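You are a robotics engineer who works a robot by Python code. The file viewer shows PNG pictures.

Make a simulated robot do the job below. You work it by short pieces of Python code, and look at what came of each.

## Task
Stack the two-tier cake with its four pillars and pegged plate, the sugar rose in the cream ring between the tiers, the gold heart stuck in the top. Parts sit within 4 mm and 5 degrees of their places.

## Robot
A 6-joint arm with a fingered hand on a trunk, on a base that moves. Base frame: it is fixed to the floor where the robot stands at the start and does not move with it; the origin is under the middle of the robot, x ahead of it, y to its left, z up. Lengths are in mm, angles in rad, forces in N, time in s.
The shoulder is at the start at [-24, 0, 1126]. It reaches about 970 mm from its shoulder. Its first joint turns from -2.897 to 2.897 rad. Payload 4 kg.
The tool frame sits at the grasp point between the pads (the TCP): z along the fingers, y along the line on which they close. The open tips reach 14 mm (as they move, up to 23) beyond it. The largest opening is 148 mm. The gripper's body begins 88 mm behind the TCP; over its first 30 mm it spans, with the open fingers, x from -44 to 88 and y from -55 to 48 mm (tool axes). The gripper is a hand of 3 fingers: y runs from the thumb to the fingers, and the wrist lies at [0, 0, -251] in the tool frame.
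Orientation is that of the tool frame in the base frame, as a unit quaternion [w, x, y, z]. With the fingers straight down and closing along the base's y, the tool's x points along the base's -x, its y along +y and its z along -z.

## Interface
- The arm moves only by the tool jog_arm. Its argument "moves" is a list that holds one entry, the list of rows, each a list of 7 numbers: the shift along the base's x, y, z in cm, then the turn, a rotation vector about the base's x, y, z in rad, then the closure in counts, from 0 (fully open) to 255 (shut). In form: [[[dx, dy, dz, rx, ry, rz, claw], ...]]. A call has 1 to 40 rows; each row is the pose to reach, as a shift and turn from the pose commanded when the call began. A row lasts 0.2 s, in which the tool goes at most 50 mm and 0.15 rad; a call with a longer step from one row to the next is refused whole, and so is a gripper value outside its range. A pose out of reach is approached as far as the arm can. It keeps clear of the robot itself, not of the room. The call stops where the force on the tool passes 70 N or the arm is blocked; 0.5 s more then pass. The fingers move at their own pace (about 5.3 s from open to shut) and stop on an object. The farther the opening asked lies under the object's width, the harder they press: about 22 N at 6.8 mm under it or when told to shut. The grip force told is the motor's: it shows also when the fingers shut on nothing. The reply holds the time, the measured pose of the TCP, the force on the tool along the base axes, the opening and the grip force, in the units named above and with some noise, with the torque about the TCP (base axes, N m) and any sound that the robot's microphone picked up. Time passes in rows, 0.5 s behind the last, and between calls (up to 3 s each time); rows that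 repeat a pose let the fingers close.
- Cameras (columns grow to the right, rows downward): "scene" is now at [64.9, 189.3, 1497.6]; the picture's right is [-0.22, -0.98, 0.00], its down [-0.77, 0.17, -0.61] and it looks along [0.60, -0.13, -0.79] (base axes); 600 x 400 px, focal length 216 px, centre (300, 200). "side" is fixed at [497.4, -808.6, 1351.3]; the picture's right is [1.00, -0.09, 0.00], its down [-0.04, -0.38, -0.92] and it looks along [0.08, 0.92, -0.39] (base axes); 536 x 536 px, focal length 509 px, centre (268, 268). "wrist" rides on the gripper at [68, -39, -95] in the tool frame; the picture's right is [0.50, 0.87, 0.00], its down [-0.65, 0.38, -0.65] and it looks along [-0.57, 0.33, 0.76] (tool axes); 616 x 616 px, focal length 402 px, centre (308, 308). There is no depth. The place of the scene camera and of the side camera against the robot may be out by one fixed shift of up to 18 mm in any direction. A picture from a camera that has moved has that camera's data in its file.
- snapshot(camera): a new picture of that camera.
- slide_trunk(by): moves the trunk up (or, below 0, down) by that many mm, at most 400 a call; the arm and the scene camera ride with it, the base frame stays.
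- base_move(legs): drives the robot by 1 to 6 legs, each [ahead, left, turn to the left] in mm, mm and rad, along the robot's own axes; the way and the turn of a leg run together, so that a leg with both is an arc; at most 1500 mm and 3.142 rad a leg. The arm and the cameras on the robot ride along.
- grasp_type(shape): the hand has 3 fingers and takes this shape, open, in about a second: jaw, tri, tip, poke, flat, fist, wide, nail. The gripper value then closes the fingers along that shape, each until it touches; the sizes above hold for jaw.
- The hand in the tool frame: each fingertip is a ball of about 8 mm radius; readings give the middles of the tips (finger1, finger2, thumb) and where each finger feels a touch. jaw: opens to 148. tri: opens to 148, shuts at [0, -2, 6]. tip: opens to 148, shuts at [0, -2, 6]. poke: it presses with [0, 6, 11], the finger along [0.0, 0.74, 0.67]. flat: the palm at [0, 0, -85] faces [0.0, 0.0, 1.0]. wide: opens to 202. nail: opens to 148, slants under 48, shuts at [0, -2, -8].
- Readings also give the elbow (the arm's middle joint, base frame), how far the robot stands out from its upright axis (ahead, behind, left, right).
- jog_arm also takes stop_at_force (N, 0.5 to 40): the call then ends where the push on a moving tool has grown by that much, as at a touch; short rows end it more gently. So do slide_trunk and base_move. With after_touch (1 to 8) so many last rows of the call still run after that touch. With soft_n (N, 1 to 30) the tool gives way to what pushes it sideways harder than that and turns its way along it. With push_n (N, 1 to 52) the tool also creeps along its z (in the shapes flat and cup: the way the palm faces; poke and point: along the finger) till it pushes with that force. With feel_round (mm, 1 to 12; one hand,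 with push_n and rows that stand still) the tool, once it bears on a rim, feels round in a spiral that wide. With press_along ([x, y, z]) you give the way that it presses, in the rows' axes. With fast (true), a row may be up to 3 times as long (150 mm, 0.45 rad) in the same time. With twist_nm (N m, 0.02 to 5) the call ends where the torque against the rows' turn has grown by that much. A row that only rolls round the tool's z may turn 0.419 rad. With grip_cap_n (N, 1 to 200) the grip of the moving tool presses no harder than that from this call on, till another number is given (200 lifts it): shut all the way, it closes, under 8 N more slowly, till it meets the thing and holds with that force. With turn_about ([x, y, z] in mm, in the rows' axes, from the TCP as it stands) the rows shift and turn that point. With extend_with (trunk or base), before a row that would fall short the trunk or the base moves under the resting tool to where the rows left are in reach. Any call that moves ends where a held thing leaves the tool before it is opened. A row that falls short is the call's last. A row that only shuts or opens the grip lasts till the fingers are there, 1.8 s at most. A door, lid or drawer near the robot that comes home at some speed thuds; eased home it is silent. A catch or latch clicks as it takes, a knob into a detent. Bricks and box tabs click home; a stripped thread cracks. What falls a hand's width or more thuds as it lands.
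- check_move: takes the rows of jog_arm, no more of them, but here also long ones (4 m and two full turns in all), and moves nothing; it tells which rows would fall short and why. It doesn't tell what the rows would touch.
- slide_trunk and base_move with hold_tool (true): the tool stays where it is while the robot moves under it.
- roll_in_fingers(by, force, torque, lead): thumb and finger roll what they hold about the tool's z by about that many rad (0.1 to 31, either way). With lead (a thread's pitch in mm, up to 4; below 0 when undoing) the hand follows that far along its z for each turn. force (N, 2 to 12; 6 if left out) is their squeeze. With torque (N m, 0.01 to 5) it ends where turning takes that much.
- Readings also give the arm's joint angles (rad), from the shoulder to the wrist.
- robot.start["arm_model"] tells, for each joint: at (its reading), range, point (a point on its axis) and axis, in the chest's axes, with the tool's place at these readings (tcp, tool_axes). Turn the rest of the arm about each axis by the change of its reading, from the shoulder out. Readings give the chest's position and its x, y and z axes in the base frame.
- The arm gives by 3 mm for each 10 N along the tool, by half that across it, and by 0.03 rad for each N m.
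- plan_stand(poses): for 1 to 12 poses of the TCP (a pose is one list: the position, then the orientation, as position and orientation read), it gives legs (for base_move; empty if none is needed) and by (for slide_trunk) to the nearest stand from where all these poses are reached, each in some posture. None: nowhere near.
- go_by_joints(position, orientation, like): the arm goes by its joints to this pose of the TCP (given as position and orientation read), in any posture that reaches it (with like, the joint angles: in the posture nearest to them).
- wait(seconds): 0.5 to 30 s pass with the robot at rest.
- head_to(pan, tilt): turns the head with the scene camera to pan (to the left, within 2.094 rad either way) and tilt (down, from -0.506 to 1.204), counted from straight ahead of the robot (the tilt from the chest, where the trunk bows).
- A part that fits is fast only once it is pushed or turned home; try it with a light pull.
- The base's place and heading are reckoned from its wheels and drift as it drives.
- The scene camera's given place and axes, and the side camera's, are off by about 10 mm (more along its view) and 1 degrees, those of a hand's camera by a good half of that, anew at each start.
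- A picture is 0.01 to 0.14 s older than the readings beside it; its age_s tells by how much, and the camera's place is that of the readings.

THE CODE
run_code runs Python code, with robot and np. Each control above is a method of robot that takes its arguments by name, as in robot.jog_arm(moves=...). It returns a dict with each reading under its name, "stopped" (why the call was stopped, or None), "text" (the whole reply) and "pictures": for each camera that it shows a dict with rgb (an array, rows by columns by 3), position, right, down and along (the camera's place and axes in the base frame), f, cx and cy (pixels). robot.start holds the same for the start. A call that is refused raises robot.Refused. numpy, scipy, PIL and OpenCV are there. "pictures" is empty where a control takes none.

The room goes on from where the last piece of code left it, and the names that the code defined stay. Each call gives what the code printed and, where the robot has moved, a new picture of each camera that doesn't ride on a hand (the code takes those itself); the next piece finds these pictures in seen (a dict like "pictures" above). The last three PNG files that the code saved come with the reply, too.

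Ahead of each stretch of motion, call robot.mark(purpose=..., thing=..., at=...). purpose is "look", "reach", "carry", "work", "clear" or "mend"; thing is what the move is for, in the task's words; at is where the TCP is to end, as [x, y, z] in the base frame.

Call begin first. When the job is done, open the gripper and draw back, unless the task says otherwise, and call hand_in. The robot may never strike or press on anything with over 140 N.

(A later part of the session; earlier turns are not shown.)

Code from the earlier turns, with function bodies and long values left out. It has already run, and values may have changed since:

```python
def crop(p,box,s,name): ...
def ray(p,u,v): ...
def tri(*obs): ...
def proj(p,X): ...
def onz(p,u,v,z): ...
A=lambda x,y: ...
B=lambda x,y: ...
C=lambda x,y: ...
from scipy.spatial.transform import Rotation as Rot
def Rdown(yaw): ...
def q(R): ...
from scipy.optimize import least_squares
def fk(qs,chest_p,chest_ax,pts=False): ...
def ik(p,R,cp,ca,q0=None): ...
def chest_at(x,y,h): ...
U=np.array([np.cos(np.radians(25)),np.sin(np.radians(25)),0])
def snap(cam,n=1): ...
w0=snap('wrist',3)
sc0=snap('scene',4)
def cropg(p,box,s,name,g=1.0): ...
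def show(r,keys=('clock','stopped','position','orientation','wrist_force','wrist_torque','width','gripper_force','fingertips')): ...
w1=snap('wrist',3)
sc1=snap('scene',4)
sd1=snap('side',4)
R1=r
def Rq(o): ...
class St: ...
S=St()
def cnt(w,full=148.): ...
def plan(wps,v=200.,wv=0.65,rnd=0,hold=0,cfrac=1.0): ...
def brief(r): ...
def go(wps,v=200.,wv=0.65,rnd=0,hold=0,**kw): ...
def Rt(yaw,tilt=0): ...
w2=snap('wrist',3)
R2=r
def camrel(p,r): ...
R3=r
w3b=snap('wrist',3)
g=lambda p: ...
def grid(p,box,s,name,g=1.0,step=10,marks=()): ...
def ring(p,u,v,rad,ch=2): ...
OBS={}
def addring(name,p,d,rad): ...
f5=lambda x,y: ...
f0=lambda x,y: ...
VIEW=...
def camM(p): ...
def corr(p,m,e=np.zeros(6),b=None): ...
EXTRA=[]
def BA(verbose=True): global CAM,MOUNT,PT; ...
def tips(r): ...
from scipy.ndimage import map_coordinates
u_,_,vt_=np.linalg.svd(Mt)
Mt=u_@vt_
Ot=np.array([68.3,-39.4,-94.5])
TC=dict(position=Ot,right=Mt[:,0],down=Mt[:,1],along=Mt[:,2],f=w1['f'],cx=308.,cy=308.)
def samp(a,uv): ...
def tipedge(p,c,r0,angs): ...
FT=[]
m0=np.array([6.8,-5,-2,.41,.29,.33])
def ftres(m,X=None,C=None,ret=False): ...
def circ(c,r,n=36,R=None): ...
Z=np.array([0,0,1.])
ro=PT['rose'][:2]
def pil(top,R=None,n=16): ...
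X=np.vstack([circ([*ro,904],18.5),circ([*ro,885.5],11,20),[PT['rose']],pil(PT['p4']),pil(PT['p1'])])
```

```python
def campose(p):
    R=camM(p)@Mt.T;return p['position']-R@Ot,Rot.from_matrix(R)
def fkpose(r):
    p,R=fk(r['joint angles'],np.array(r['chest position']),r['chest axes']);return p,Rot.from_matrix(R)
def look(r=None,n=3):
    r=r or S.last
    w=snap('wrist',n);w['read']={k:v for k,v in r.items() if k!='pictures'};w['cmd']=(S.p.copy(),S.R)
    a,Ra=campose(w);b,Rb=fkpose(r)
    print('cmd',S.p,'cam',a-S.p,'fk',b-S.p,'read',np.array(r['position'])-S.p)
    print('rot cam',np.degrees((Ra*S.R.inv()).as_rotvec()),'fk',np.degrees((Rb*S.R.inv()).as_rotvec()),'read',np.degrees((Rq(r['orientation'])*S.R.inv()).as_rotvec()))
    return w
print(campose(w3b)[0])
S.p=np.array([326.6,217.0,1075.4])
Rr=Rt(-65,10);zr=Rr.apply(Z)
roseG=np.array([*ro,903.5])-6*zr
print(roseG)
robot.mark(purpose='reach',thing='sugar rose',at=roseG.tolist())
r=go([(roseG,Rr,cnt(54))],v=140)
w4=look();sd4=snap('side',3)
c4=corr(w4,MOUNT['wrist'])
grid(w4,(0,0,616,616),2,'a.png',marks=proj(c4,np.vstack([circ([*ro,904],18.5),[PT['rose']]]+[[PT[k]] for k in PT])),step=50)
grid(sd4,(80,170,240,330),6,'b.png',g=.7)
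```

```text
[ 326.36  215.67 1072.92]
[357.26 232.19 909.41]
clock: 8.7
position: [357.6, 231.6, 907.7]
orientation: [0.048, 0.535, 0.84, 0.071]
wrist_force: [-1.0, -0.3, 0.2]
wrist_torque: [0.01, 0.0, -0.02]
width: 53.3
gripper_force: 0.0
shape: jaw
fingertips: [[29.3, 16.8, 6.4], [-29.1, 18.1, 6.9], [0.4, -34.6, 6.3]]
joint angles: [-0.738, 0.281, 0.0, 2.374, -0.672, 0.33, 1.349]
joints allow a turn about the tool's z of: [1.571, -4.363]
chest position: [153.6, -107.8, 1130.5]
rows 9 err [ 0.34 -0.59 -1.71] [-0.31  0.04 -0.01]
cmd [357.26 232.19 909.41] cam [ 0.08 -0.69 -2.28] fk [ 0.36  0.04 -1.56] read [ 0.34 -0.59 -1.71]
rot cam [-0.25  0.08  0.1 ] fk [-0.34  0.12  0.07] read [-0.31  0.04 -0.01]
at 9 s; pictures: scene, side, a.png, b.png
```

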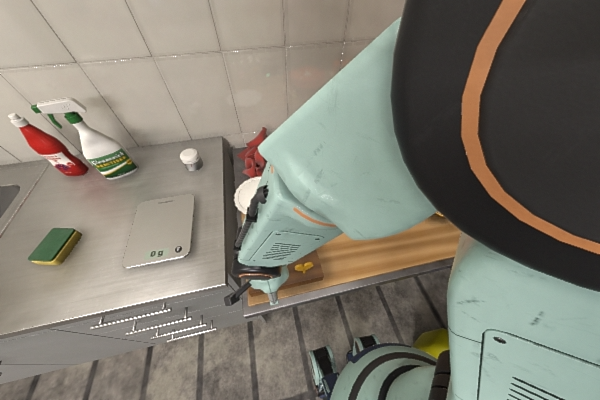

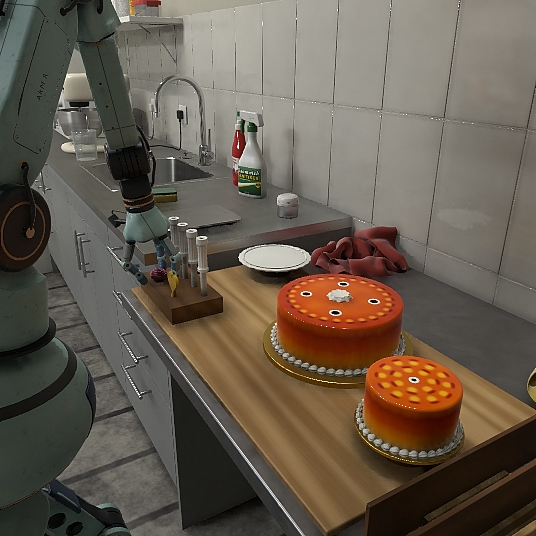

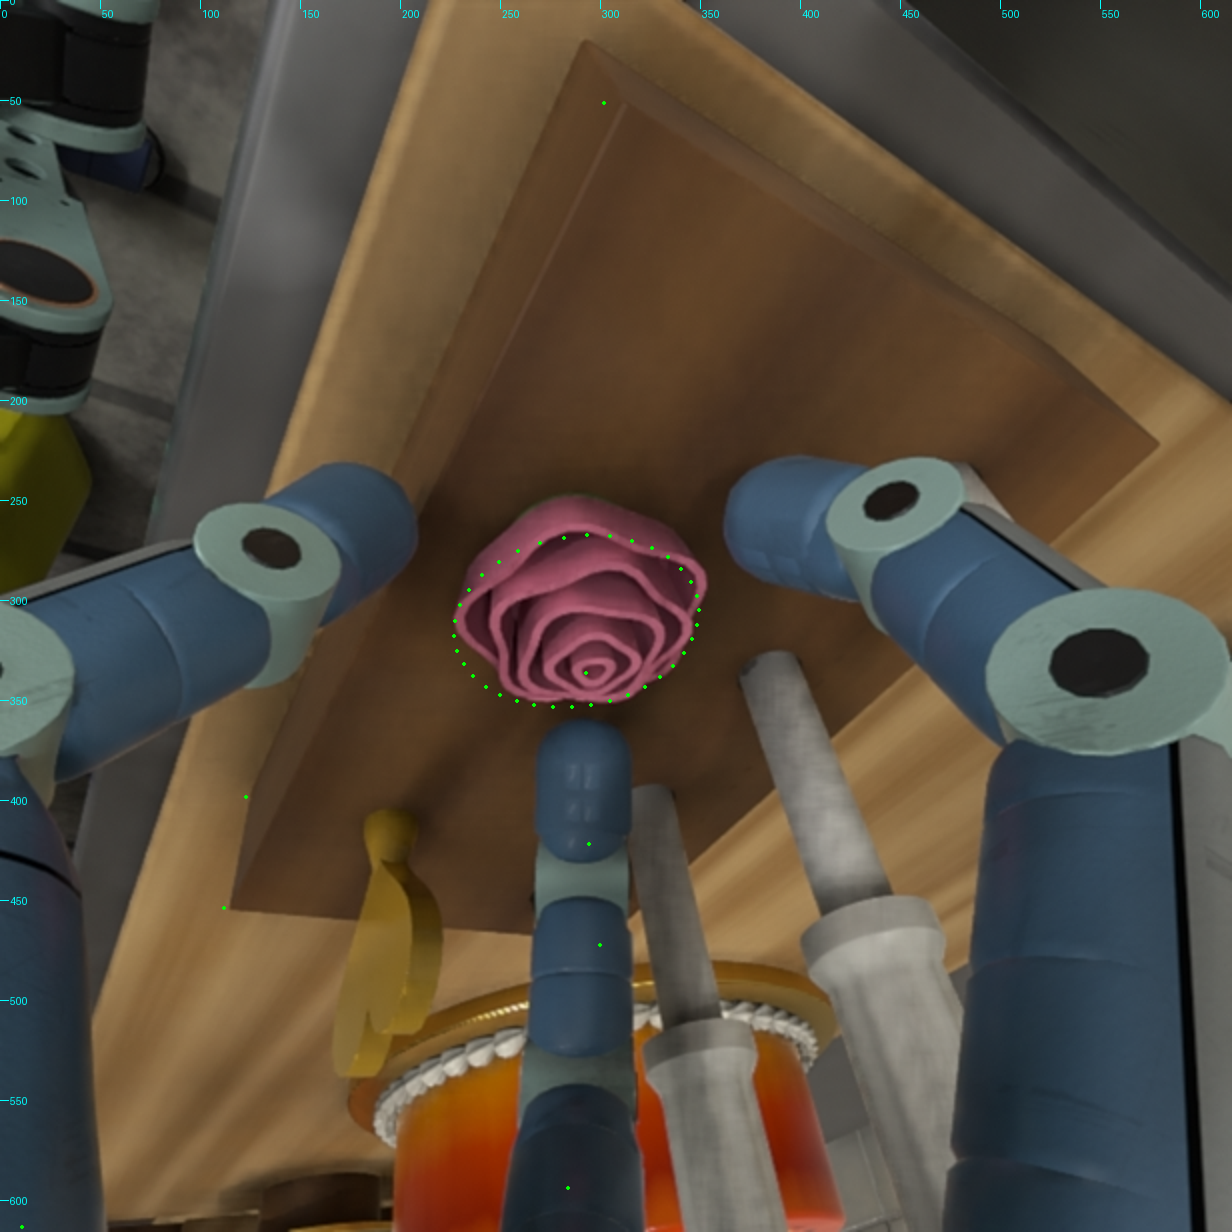

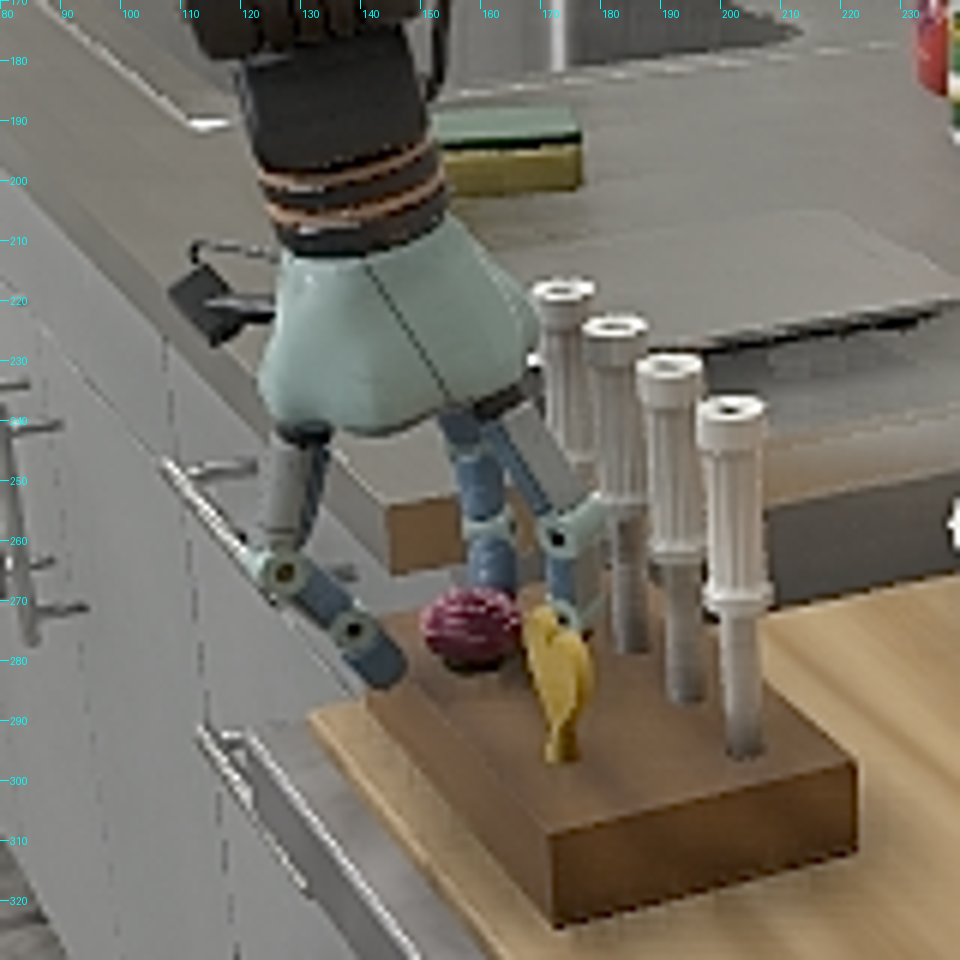

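```python
def grip(c,cap=None,d=(0,0,0),n=1,**kw):
    d=np.array(d,float);rows=[[*(d/10).tolist(),0,0,0,float(c)]]*n
    if np.any(d): rows=[[*(d/10).tolist(),0,0,0,float(S.c)]]+rows
    if cap: kw['grip_cap_n']=cap
    r=robot.jog_arm(moves=[rows],**kw);brief(r);S.c=c;S.p=S.p+d;S.last=r
    if r['stopped']: print('STOPPED',r['stopped'])
    return r
S.p=S.p+[0.2,-0.4,-1.7]
r=grip(255,5,d=(0.3,0.8,1.5))
w5=look();sd5=snap('side',3)
grid(w5,(100,150,500,480),3,'a.png',step=50);grid(sd5,(110,230,200,310),10,'b.png',g=.7)
```

```text
clock: 10.6
position: [357.2, 231.3, 910.4]
orientation: [0.048, 0.534, 0.841, 0.072]
wrist_force: [-0.1, -0.6, 0.5]
wrist_torque: [0.01, -0.04, 0.01]
width: 34.0
gripper_force: 4.0
shape: jaw
fingertips: [[20.5, 13.2, 5.6], [-18.2, 10.5, 4.6], [0.0, -25.5, 5.8]]
touch: [[16.3, 8.3, 4.1], [-13.2, 7.1, 3.7], [0.4, -20.3, 6.6]]
joint angles: [-0.737, 0.276, 0.0, 2.372, -0.663, 0.335, 1.337]
joints allow a turn about the tool's z of: [1.571, -4.363]
chest position: [153.6, -107.8, 1130.5]
cmd [357.76 232.59 909.21] cam [-0.12 -0.46 -0.04] fk [ 0.8  -0.01  0.7 ] read [-0.56 -1.29  1.19]
rot cam [-0.17  0.09  0.1 ] fk [-0.32  0.05  0.13] read [-0.23 -0.03  0.15]
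at 11 s; pictures: scene, side, a.png, b.png
```

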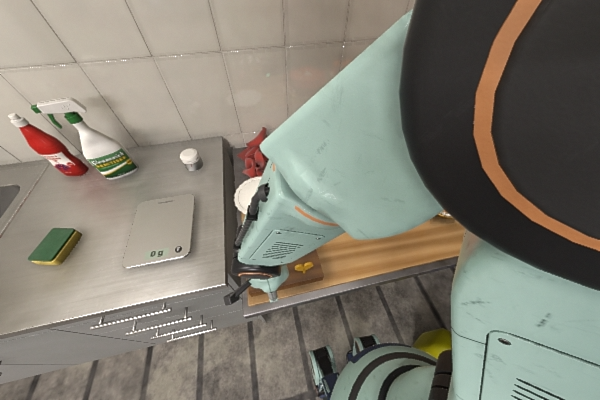

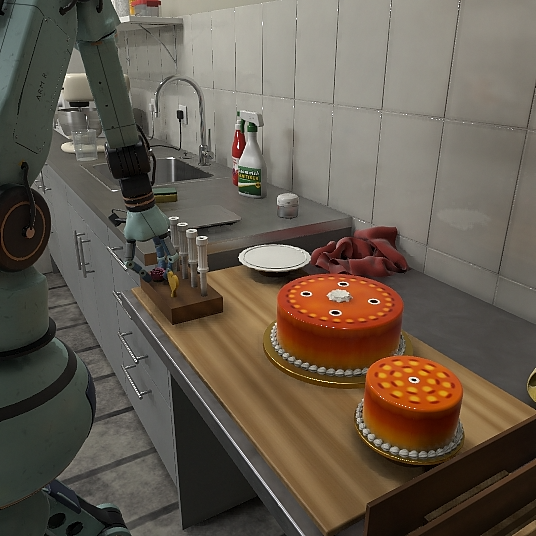

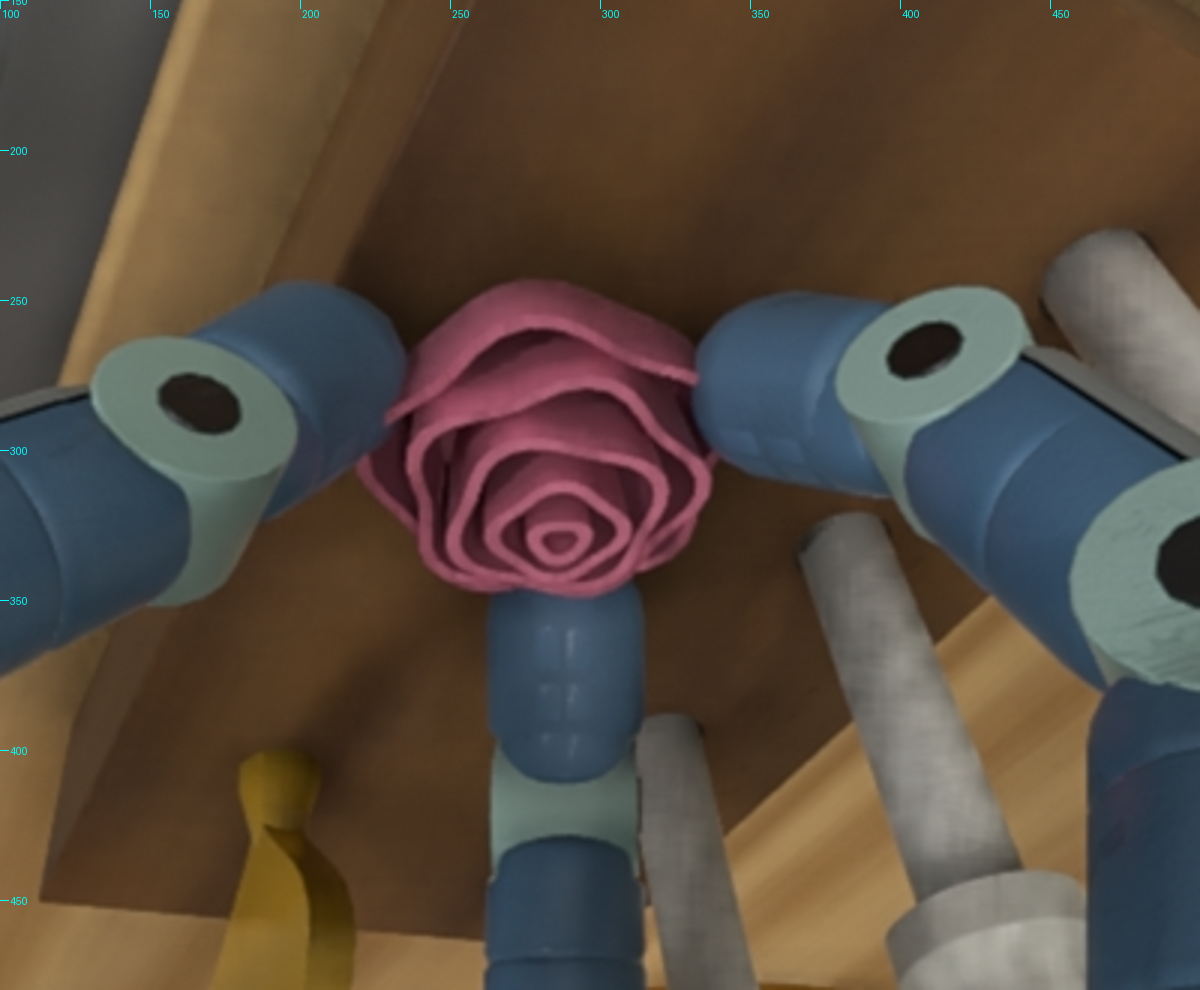

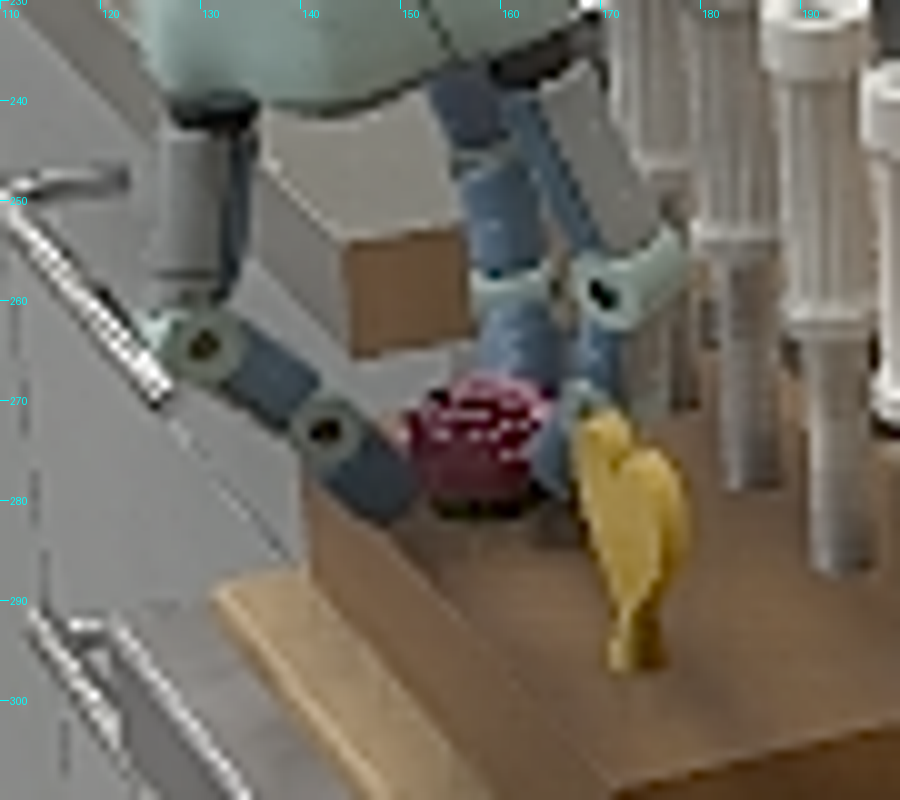

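```python
CC=np.mean([PT[k] for k in('hA','hB','hC','hD')],0);print(CC)
off=Rr.apply([2.1,-1.7,5.5]);print(off)
tgt=np.array([CC[0]-off[0],CC[1]-off[1],CC[2]+24])
robot.mark(purpose='carry',thing='sugar rose',at=tgt.tolist())
p0=S.p.copy()
r=go([(p0+[0,0,25],),(p0+[0,0,165]-12*U,),(tgt+[-60,45,100],),(tgt+[0,0,42],)],v=200,rnd=35)
w6=look();sd6=snap('side',3);sc6=snap('scene',3)
c6=corr(w6,MOUNT['wrist'])
grid(w6,(0,0,616,616),2,'a.png',marks=proj(c6,np.vstack([circ(CC+[0,0,10],16),[CC]]+[[PT[k]] for k in PT])),step=50)
grid(sd6,(280,200,410,330),8,'b.png',g=.9)
```

```text
[696.48   2.93 944.91]
[-1.54  1.6  -5.71]
clock: 14.7
position: [694.9, -1.1, 1014.3]
orientation: [0.048, 0.534, 0.841, 0.072]
wrist_force: [0.0, -0.8, -0.2]
wrist_torque: [-0.02, 0.0, -0.03]
width: 32.7
gripper_force: 3.8
shape: jaw
fingertips: [[20.2, 12.9, 5.9], [-17.9, 9.7, 5.5], [0.0, -25.5, 5.8]]
touch: [[15.5, 9.0, 4.7], [-12.8, 6.5, 4.4], [0.9, -19.9, 7.0]]
joint angles: [0.278, 0.305, 0.0, 1.826, 0.122, 0.721, -0.368]
joints allow a turn about the tool's z of: [3.316, -2.618]
chest position: [153.6, -107.8, 1130.5]
rows 18 err [-3.12 -2.43  3.39] [-0.23 -0.03  0.15]
cmd [ 698.02    1.33 1010.91] cam [-1.   -3.64  0.79] fk [-1.74 -2.24  3.01] read [-3.12 -2.43  3.39]
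rot cam [-0.13  0.05  0.12] fk [-0.25  0.04  0.  ] read [-0.23 -0.03  0.15]
at 15 s; pictures: scene, side, a.png, b.png
```

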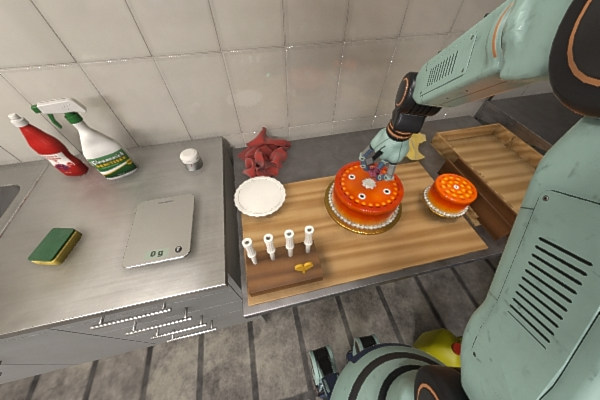

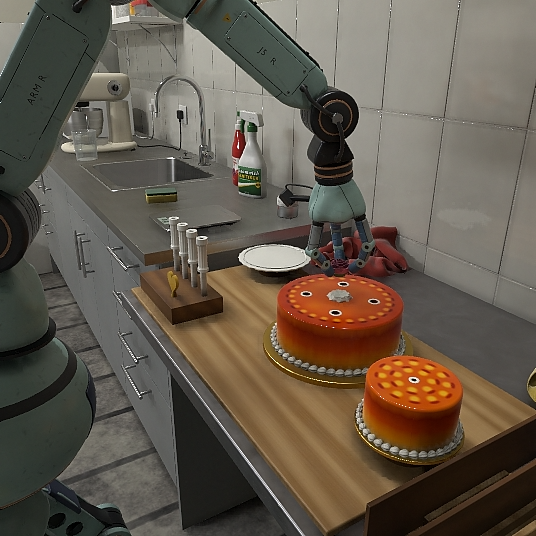

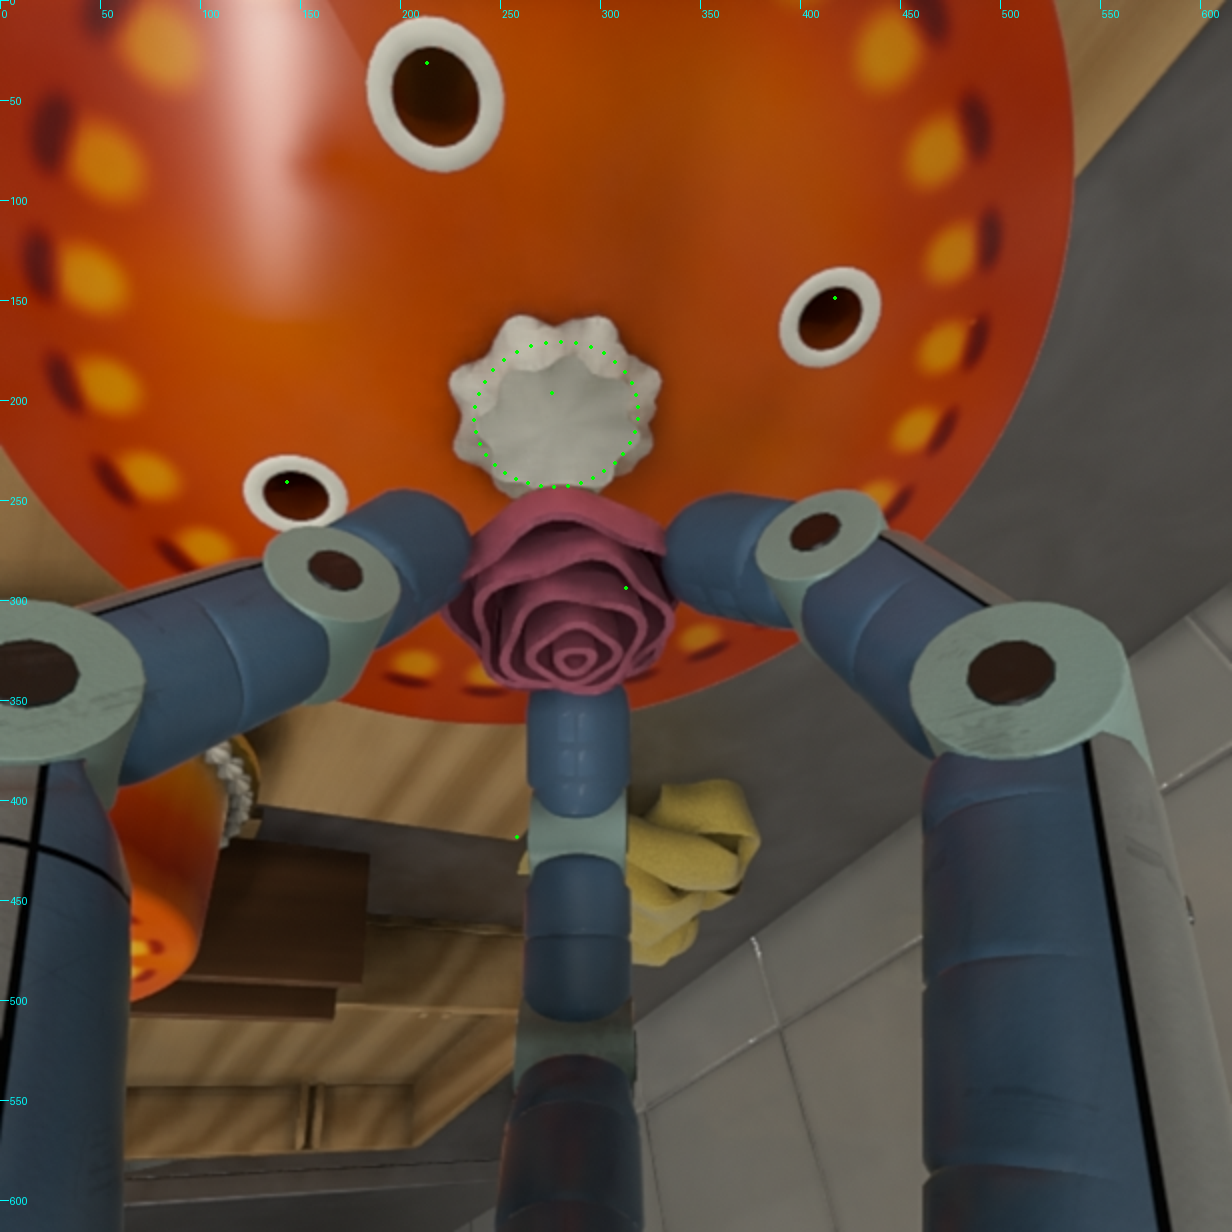

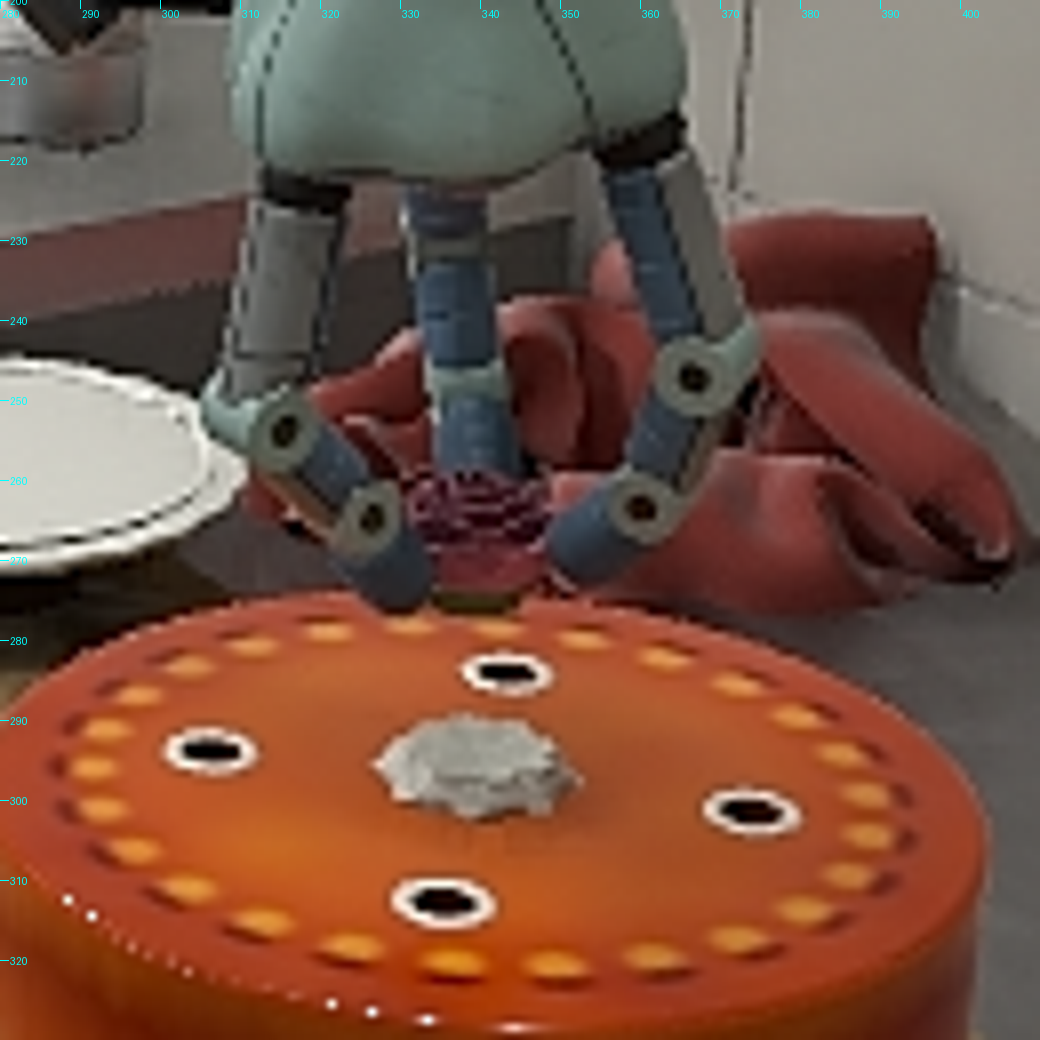

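```python
def fitcirc(c,cen,r,w=2.,ch=2,sign=-1,it=3,angs=None,minfrac=.35,ret=False,fixr=False):
    cen=np.array(cen,float);img=c['f32'][...,ch] if isinstance(ch,int) else c['f32']@np.array(ch,np.float32)
    a=np.radians(np.arange(0,360,5) if angs is None else np.array(angs));D=np.c_[np.cos(a),np.sin(a),0*a]
    for _ in range(it):
        t=np.linspace(r-w,r+w,81);X=cen+D[:,None]*t[None,:,None];uv=proj(c,X)
        gr=sign*np.gradient(samp(img,uv),axis=1);mx=gr.max(1);wt=np.clip(gr-.6*mx[:,None],0,None)+1e-12
        rr=(wt*t).sum(1)/wt.sum(1);ok=(mx>minfrac*np.percentile(mx,75))&(uv.min((1,2))>0)&(uv[...,0].max(1)<img.shape[1])&(uv[...,1].max(1)<img.shape[0])
        E=(cen+D*rr[:,None])[ok];r0=r
        s=least_squares(lambda x:np.r_[np.linalg.norm(E[:,:2]-x[:2],axis=1)-(r0 if fixr else x[2])],[*cen[:2],r],loss='cauchy',f_scale=.2)
        cen[:2]=s.x[:2];r=s.x[2]
    if ret: return cen,r,E
    return cen,r,float(np.median(np.abs(s.fun))),int(ok.sum())
def addcirc(name,c,k,uv,r,**kw):
    cen,rr,e,n=fitcirc(c,onz(c,*uv,PT[k][2]),r,**kw);print(name,k,cen,round(rr,2),round(e,2),n)
    OBS.setdefault(name,{})[k]=tuple(proj(c,cen))
for k,uv in {'hB':(217,48),'hA':(415,158),'hC':(148,247)}.items(): addcirc('w6',c6,k,uv,10.6)
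for v in('w0','w1','w2'):
    for k in('hA','hB','hC','hD'):
        if k in OBS[v]: addcirc(v,CAM[v],k,OBS[v][k],10.6)
addcirc('w1',CAM['w1'],'top',OBS['w1']['top'],7)
VIEW['w6']=(w6,'wrist',1);VIEW['w4']=(w4,'wrist',1)
OBS['w4']={'rose':(297,335),'rkFR':(115,454.5),'rkFL':(312.5,51.5),'rkBL':(580.5,221.5)};OBS['w3']['rkBL']=(448,96.3)
BA()
```

```text
w6 hB [644.94  20.12 944.94] 10.39 0.03 69
w6 hA [719.25  56.11 944.91] 10.44 0.03 72
w6 hC [680.88 -54.18 944.9 ] 10.44 0.07 67
w0 hA [715.78  58.65 944.91] 11.0 0.17 72
w0 hB [640.95  22.35 944.94] 10.94 0.18 72
w0 hC [677.39 -52.74 944.9 ] 10.94 0.06 72
w1 hA [715.85  58.8  944.91] 10.75 0.08 72
w1 hB [640.89  22.4  944.94] 10.76 0.08 72
w1 hC [677.34 -52.62 944.9 ] 10.75 0.08 72
w1 hD [752.33 -16.23 944.89] 10.77 0.08 72
w2 hA [715.91  58.69 944.91] 10.78 0.07 72
w2 hB [641.    22.19 944.94] 10.73 0.06 72
w2 hC [677.44 -52.81 944.9 ] 10.77 0.08 72
w2 hD [752.38 -16.36 944.89] 10.84 0.08 72
w1 top [ 733.58 -261.24  955.61] 6.96 0.07 72
cost 31.415923140673826 213
{'wrist': array([ 6.39, -5.35,  2.85,  0.57,  0.05,  0.4 ]), 'scene': array([-5.22,  4.99, 33.05, -0.36, -0.24, -0.49]), 'side': array([-1.38,  6.63, 22.7 ,  0.07,  0.11, -0.3 ])} [-2.62  2.43  0.12] sd [0.34 0.43 0.84 0.09 0.12 0.11]
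w0 [-0.38 -0.09  0.04  0.   -0.04  0.02] {'rkBR': [-0.1, 0.7], 'bdFR': [-0.1, 0.8]}
w1 [-1.   -0.98 -0.07  0.07 -0.09  0.01] {}
w2 [ 0.66  0.55  0.57 -0.04  0.06  0.01] {}
w3 [ 0.52  0.56 -0.53 -0.08  0.07 -0.02] {'bdFR': [-0.6, -0.6]}
sc0 [-0.34  0.17 -0.21 -0.01 -0.04 -0.01] {}
sc1 [ 0.32 -0.16  0.24  0.01  0.04  0.01] {'rkFL': [-0.2, -0.8]}
sd [-0.    0.01  0.02  0.    0.   -0.  ] {}
w6 [-0.16 -1.25 -1.72  0.05 -0.   -0.02] {}
w4 [-0.51 -0.07  0.27  0.   -0.02  0.01] {}
bdBR [ 962.01 -218.62  847.64] [4.24 2.42 2.3 ]
bdFL [288.   277.4  847.73] [1.83 2.22 2.1 ]
bdFR [ 602.54 -387.34  847.59] [1.85 1.78 2.01]
hA [718.03  57.49 943.82] [0.86 0.66 1.04]
hB [642.7   21.16 943.86] [0.74 0.59 1.02]
hC [678.97 -54.28 943.86] [0.78 0.7  1.02]
hD [754.57 -17.95 943.83] [0.96 0.77 1.04]
p1 [ 391.83  288.65 1007.81] [0.87 0.61 0.97]
p2 [ 413.19  243.77 1007.82] [0.92 0.8  0.97]
p3 [ 434.66  198.75 1007.9 ] [0.85 0.56 0.95]
p4 [ 455.97  153.74 1007.81] [0.73 0.62 0.96]
rkBL [408.8  323.64 884.64] [2.08 0.98 2.18]
rkBR [493.47 144.15 884.84] [0.97 0.85 1.46]
rkBRb [493.55 144.33 851.02] [1.97 4.1  3.62]
rkFL [310.2  276.93 884.9 ] [1.02 0.69 2.52]
rkFR [394.65  97.52 885.01] [1.18 1.53 1.29]
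rkFRb [395.17  96.5  851.69] [1.53 3.85 3.75]
rose [358.28 233.27 912.44] [1.12 0.76 1.44]
top [ 735.1  -264.14  954.63] [1.07 1.04 1.19]
at 15 s; pictures: none, as the robot has not moved
```

```python
HK=('hA','hB','hC','hD')
def meanpose(w):
    a,Ra=campose(w);b,Rb=fkpose(w['read']);return (a+b+np.array(w['read']['position']))/3,Rot.concatenate([Ra,Rb,Rq(w['read']['orientation'])]).mean()
def camat(w,p,R):
    c=dict(w);M=R.as_matrix()@Mt;c.update(position=p+R.apply(Ot),right=M[:,0],down=M[:,1],along=M[:,2]);return corr(c,MOUNT['wrist'])
def locate(w,feats,sig=1.2):
    """feats: list of (centre,r,kwargs). returns TCP in model frame"""
    p,R=meanpose(w);c=camat(w,p,R);ob=[]
    for cen,rad,kw in feats:
        try:
            x,_,_,_=fitcirc(c,cen,rad,w=4,it=2,fixr=True,**kw);x,rr,e,n=fitcirc(c,x,rad,w=1.2,**kw)
        except Exception as ex: continue
        ok=abs(rr-rad)<.45 and e<.15 and n>30
        print('  ',np.round(cen),'d',x-cen,'r %.2f e %.2f n %d'%(rr,e,n),ok)
        if ok: ob.append((cen,proj(c,x)))
    s=least_squares(lambda d:np.r_[d/sig,np.ravel([(proj(c,X-d)-uv)/.5 for X,uv in ob])],np.zeros(3))
    print('TCP model',p+s.x,'minus mean reading',s.x,'minus cmd',p+s.x-S.p,'res',s.fun[3:]*.5)
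    return p+s.x,R,camat(w,p+s.x,R)
holes=lambda ks=HK:[(PT[k],10.45,{}) for k in ks]
CC=np.mean([PT[k] for k in HK],0);print(CC)
pm,Rm,c6=locate(w6,holes(('hA','hB','hC')))
rt=onz(c6,287.3,328.8,pm[2]+3);print('rose top rel',rt-pm,'tips',off)
roff=np.array([-1.2,1.2,0])
d=CC-roff+[0,0,24+15]-pm;print(d)
r=go([(S.p+d,)],v=60)
w7=look();sd7=snap('side',3)
pm,Rm,c7=locate(w7,holes(('hA','hB','hC')));print('rose - centre',pm+roff-CC)
grid(w7,(0,0,616,616),2,'a.png',marks=proj(c7,np.vstack([circ(CC+[0,0,10],16),[CC]]+[[PT[k]] for k in PT])),step=50)
grid(sd7,(280,200,410,330),8,'b.png',g=.9)
```

```text
[698.57   1.6  943.84]
   [718.  57. 944.] d [ 1.99 -0.22  0.  ] r 10.66 e 0.03 n 72 True
   [643.  21. 944.] d [ 1.28 -0.47  0.  ] r 10.64 e 0.03 n 72 True
   [679. -54. 944.] d [ 1.57 -1.23  0.  ] r 10.70 e 0.06 n 61 True
TCP model [ 695.     -1.13 1012.01] minus mean reading [-1.06  0.31 -1.3 ] minus cmd [-3.02 -2.46  1.1 ] res [ 0.   -0.16 -0.12  0.08  0.13 -0.05]
rose top rel [-0.46  0.3   3.  ] tips [-1.54  1.6  -5.71]
[  4.77   1.53 -29.17]
clock: 16.0
position: [704.2, 2.4, 984.1]
orientation: [0.048, 0.534, 0.841, 0.072]
wrist_force: [0.3, 0.6, 0.2]
wrist_torque: [-0.02, -0.03, -0.01]
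width: 32.9
gripper_force: 3.5
shape: jaw
fingertips: [[20.2, 12.9, 5.9], [-17.9, 9.7, 5.5], [0.0, -25.5, 5.8]]
touch: [[15.3, 9.1, 5.5], [-12.9, 5.7, 5.0], [0.7, -20.3, 5.8]]
joint angles: [0.271, 0.37, 0.0, 1.82, 0.127, 0.661, -0.372]
joints allow a turn about the tool's z of: [3.316, -2.618]
chest position: [153.6, -107.8, 1130.5]
rows 4 err [ 1.42 -0.47  2.35] [-0.23 -0.03  0.15]
cmd [702.78   2.87 981.75] cam [ 0.52 -1.71  1.17] fk [ 2.19 -0.33  2.1 ] read [ 1.42 -0.47  2.35]
rot cam [-0.25  0.1   0.07] fk [-0.29 -0.01  0.12] read [-0.23 -0.03  0.15]
   [718.  57. 944.] d [ 2.38 -0.02  0.  ] r 10.66 e 0.03 n 72 True
   [643.  21. 944.] d [ 1.49 -0.39  0.  ] r 10.63 e 0.03 n 70 True
   [679. -54. 944.] d [ 1.92 -1.36  0.  ] r 10.69 e 0.04 n 29 False
TCP model [702.84   2.14 982.33] minus mean reading [-1.32  0.11 -1.29] minus cmd [ 0.05 -0.72  0.58] res [-0.04 -0.17 -0.01  0.05]
rose - centre [ 3.07  1.74 38.48]
at 16 s; pictures: scene, side, a.png, b.png
```

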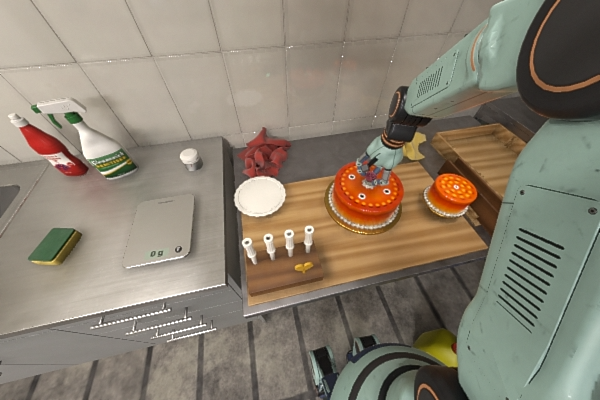

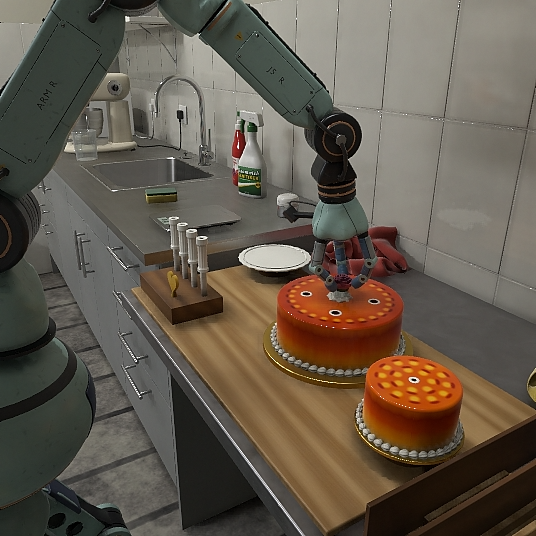

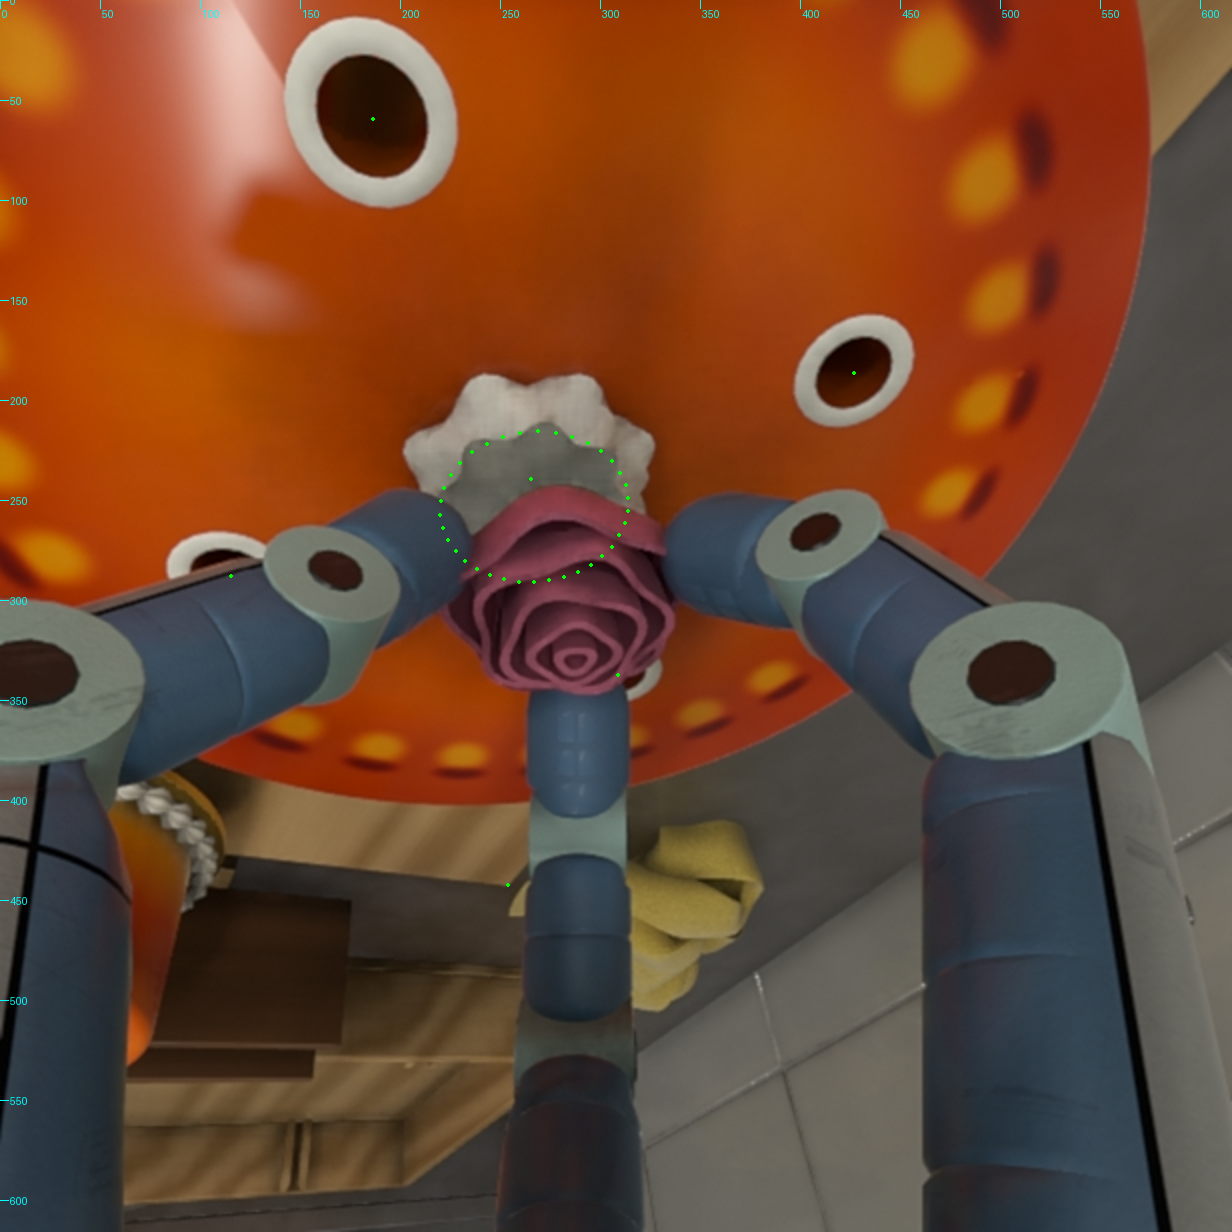

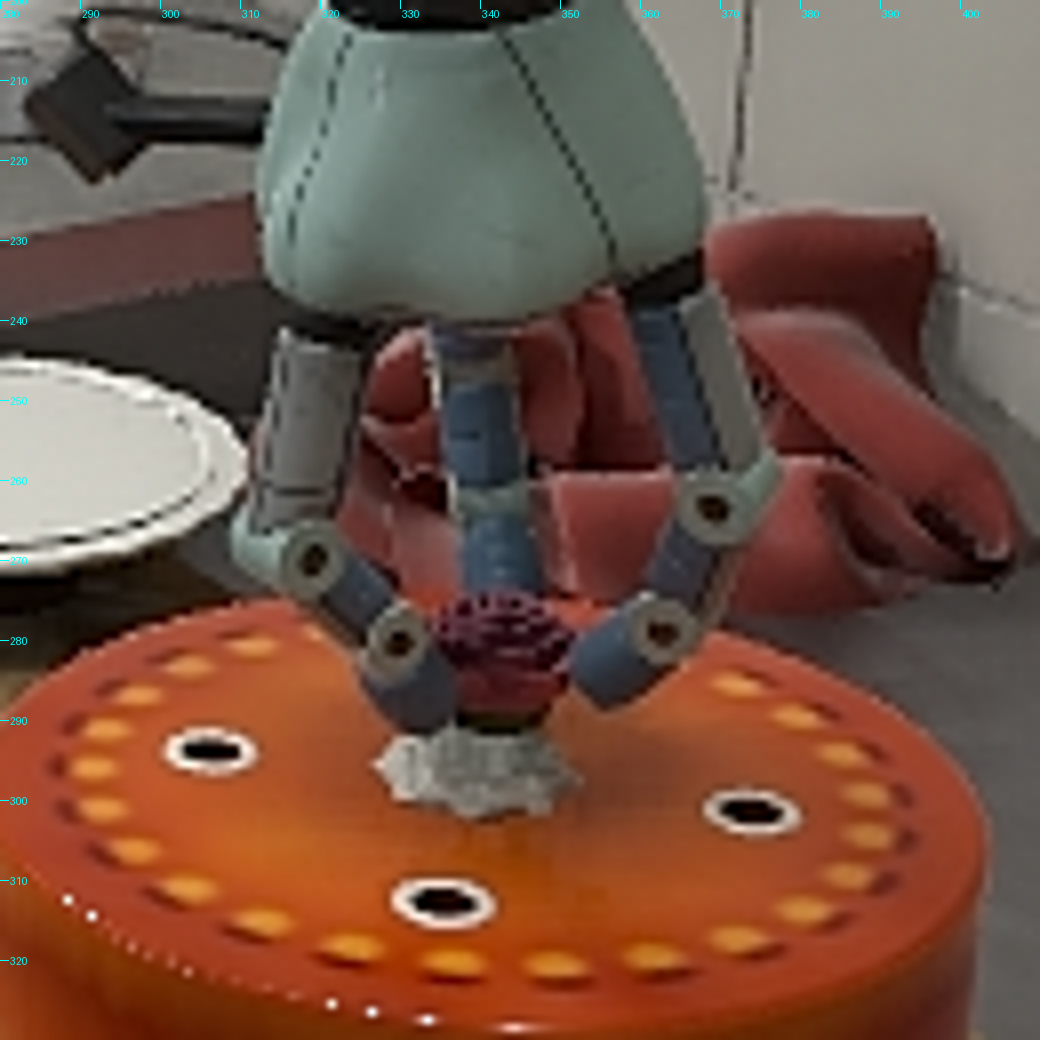

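```python
t=CC-roff+[0,0.5,0]
r=go([(t+[0,0,35],),(t+[0,0,22.5],)],v=12,stop_at_force=2.0)
w8=look();sd8=snap('side',3)
pm,Rm,c8=locate(w8,holes(('hA','hB')));print('rose - centre',pm+roff-CC)
grid(w8,(100,100,500,450),3,'a.png',marks=proj(c8,np.vstack([circ(CC+[0,0,10],16),[CC+[0,0,27.5]]])),step=50)
grid(sd8,(300,250,380,320),12,'b.png',g=.9)
```

```text
clock: 18.2
position: [699.8, 0.0, 973.4]
orientation: [0.048, 0.534, 0.841, 0.071]
wrist_force: [0.7, 0.3, 1.6]
wrist_torque: [0.03, -0.01, 0.04]
width: 33.5
gripper_force: 4.3
shape: jaw
fingertips: [[19.7, 13.3, 6.5], [-17.9, 9.7, 5.5], [0.3, -26.6, 4.9]]
touch: [[15.7, 9.8, 3.4], [-13.6, 5.8, 4.1], [0.8, -19.8, 4.8]]
joint angles: [0.274, 0.377, 0.0, 1.843, 0.134, 0.632, -0.382]
joints allow a turn about the tool's z of: [3.316, -2.618]
chest position: [153.6, -107.8, 1130.5]
stopped in row 8: the force on the tool changed by as much as was asked; the commanded pose now lies on the row's line, as far along as the tool got
STOPPED stopped in row 8: the force on the tool changed by as much as was asked; the commanded pose now lies on the row's line, as far along as the tool got
rows 10 err [ 0.03 -0.9   7.06] [-0.33  0.03  0.15]
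cmd [699.8   0.  973.4] cam [ 0.26 -0.99 -1.95] fk [1.24 0.21 0.7 ] read [0. 0. 0.]
rot cam [-0.2   0.12  0.05] fk [-0.27  0.02  0.08] read [-0.33  0.03  0.15]
   [718.  57. 944.] d [1.76 0.02 0.  ] r 10.61 e 0.03 n 72 True
   [643.  21. 944.] d [ 1.21 -0.17  0.  ] r 10.60 e 0.02 n 72 True
TCP model [699.22  -0.23 972.26] minus mean reading [-1.08  0.03 -0.72] minus cmd [-0.58 -0.23 -1.14] res [ 0.02 -0.14 -0.04  0.06]
rose - centre [-0.55 -0.63 28.42]
at 18 s; pictures: scene, side, a.png, b.png
```

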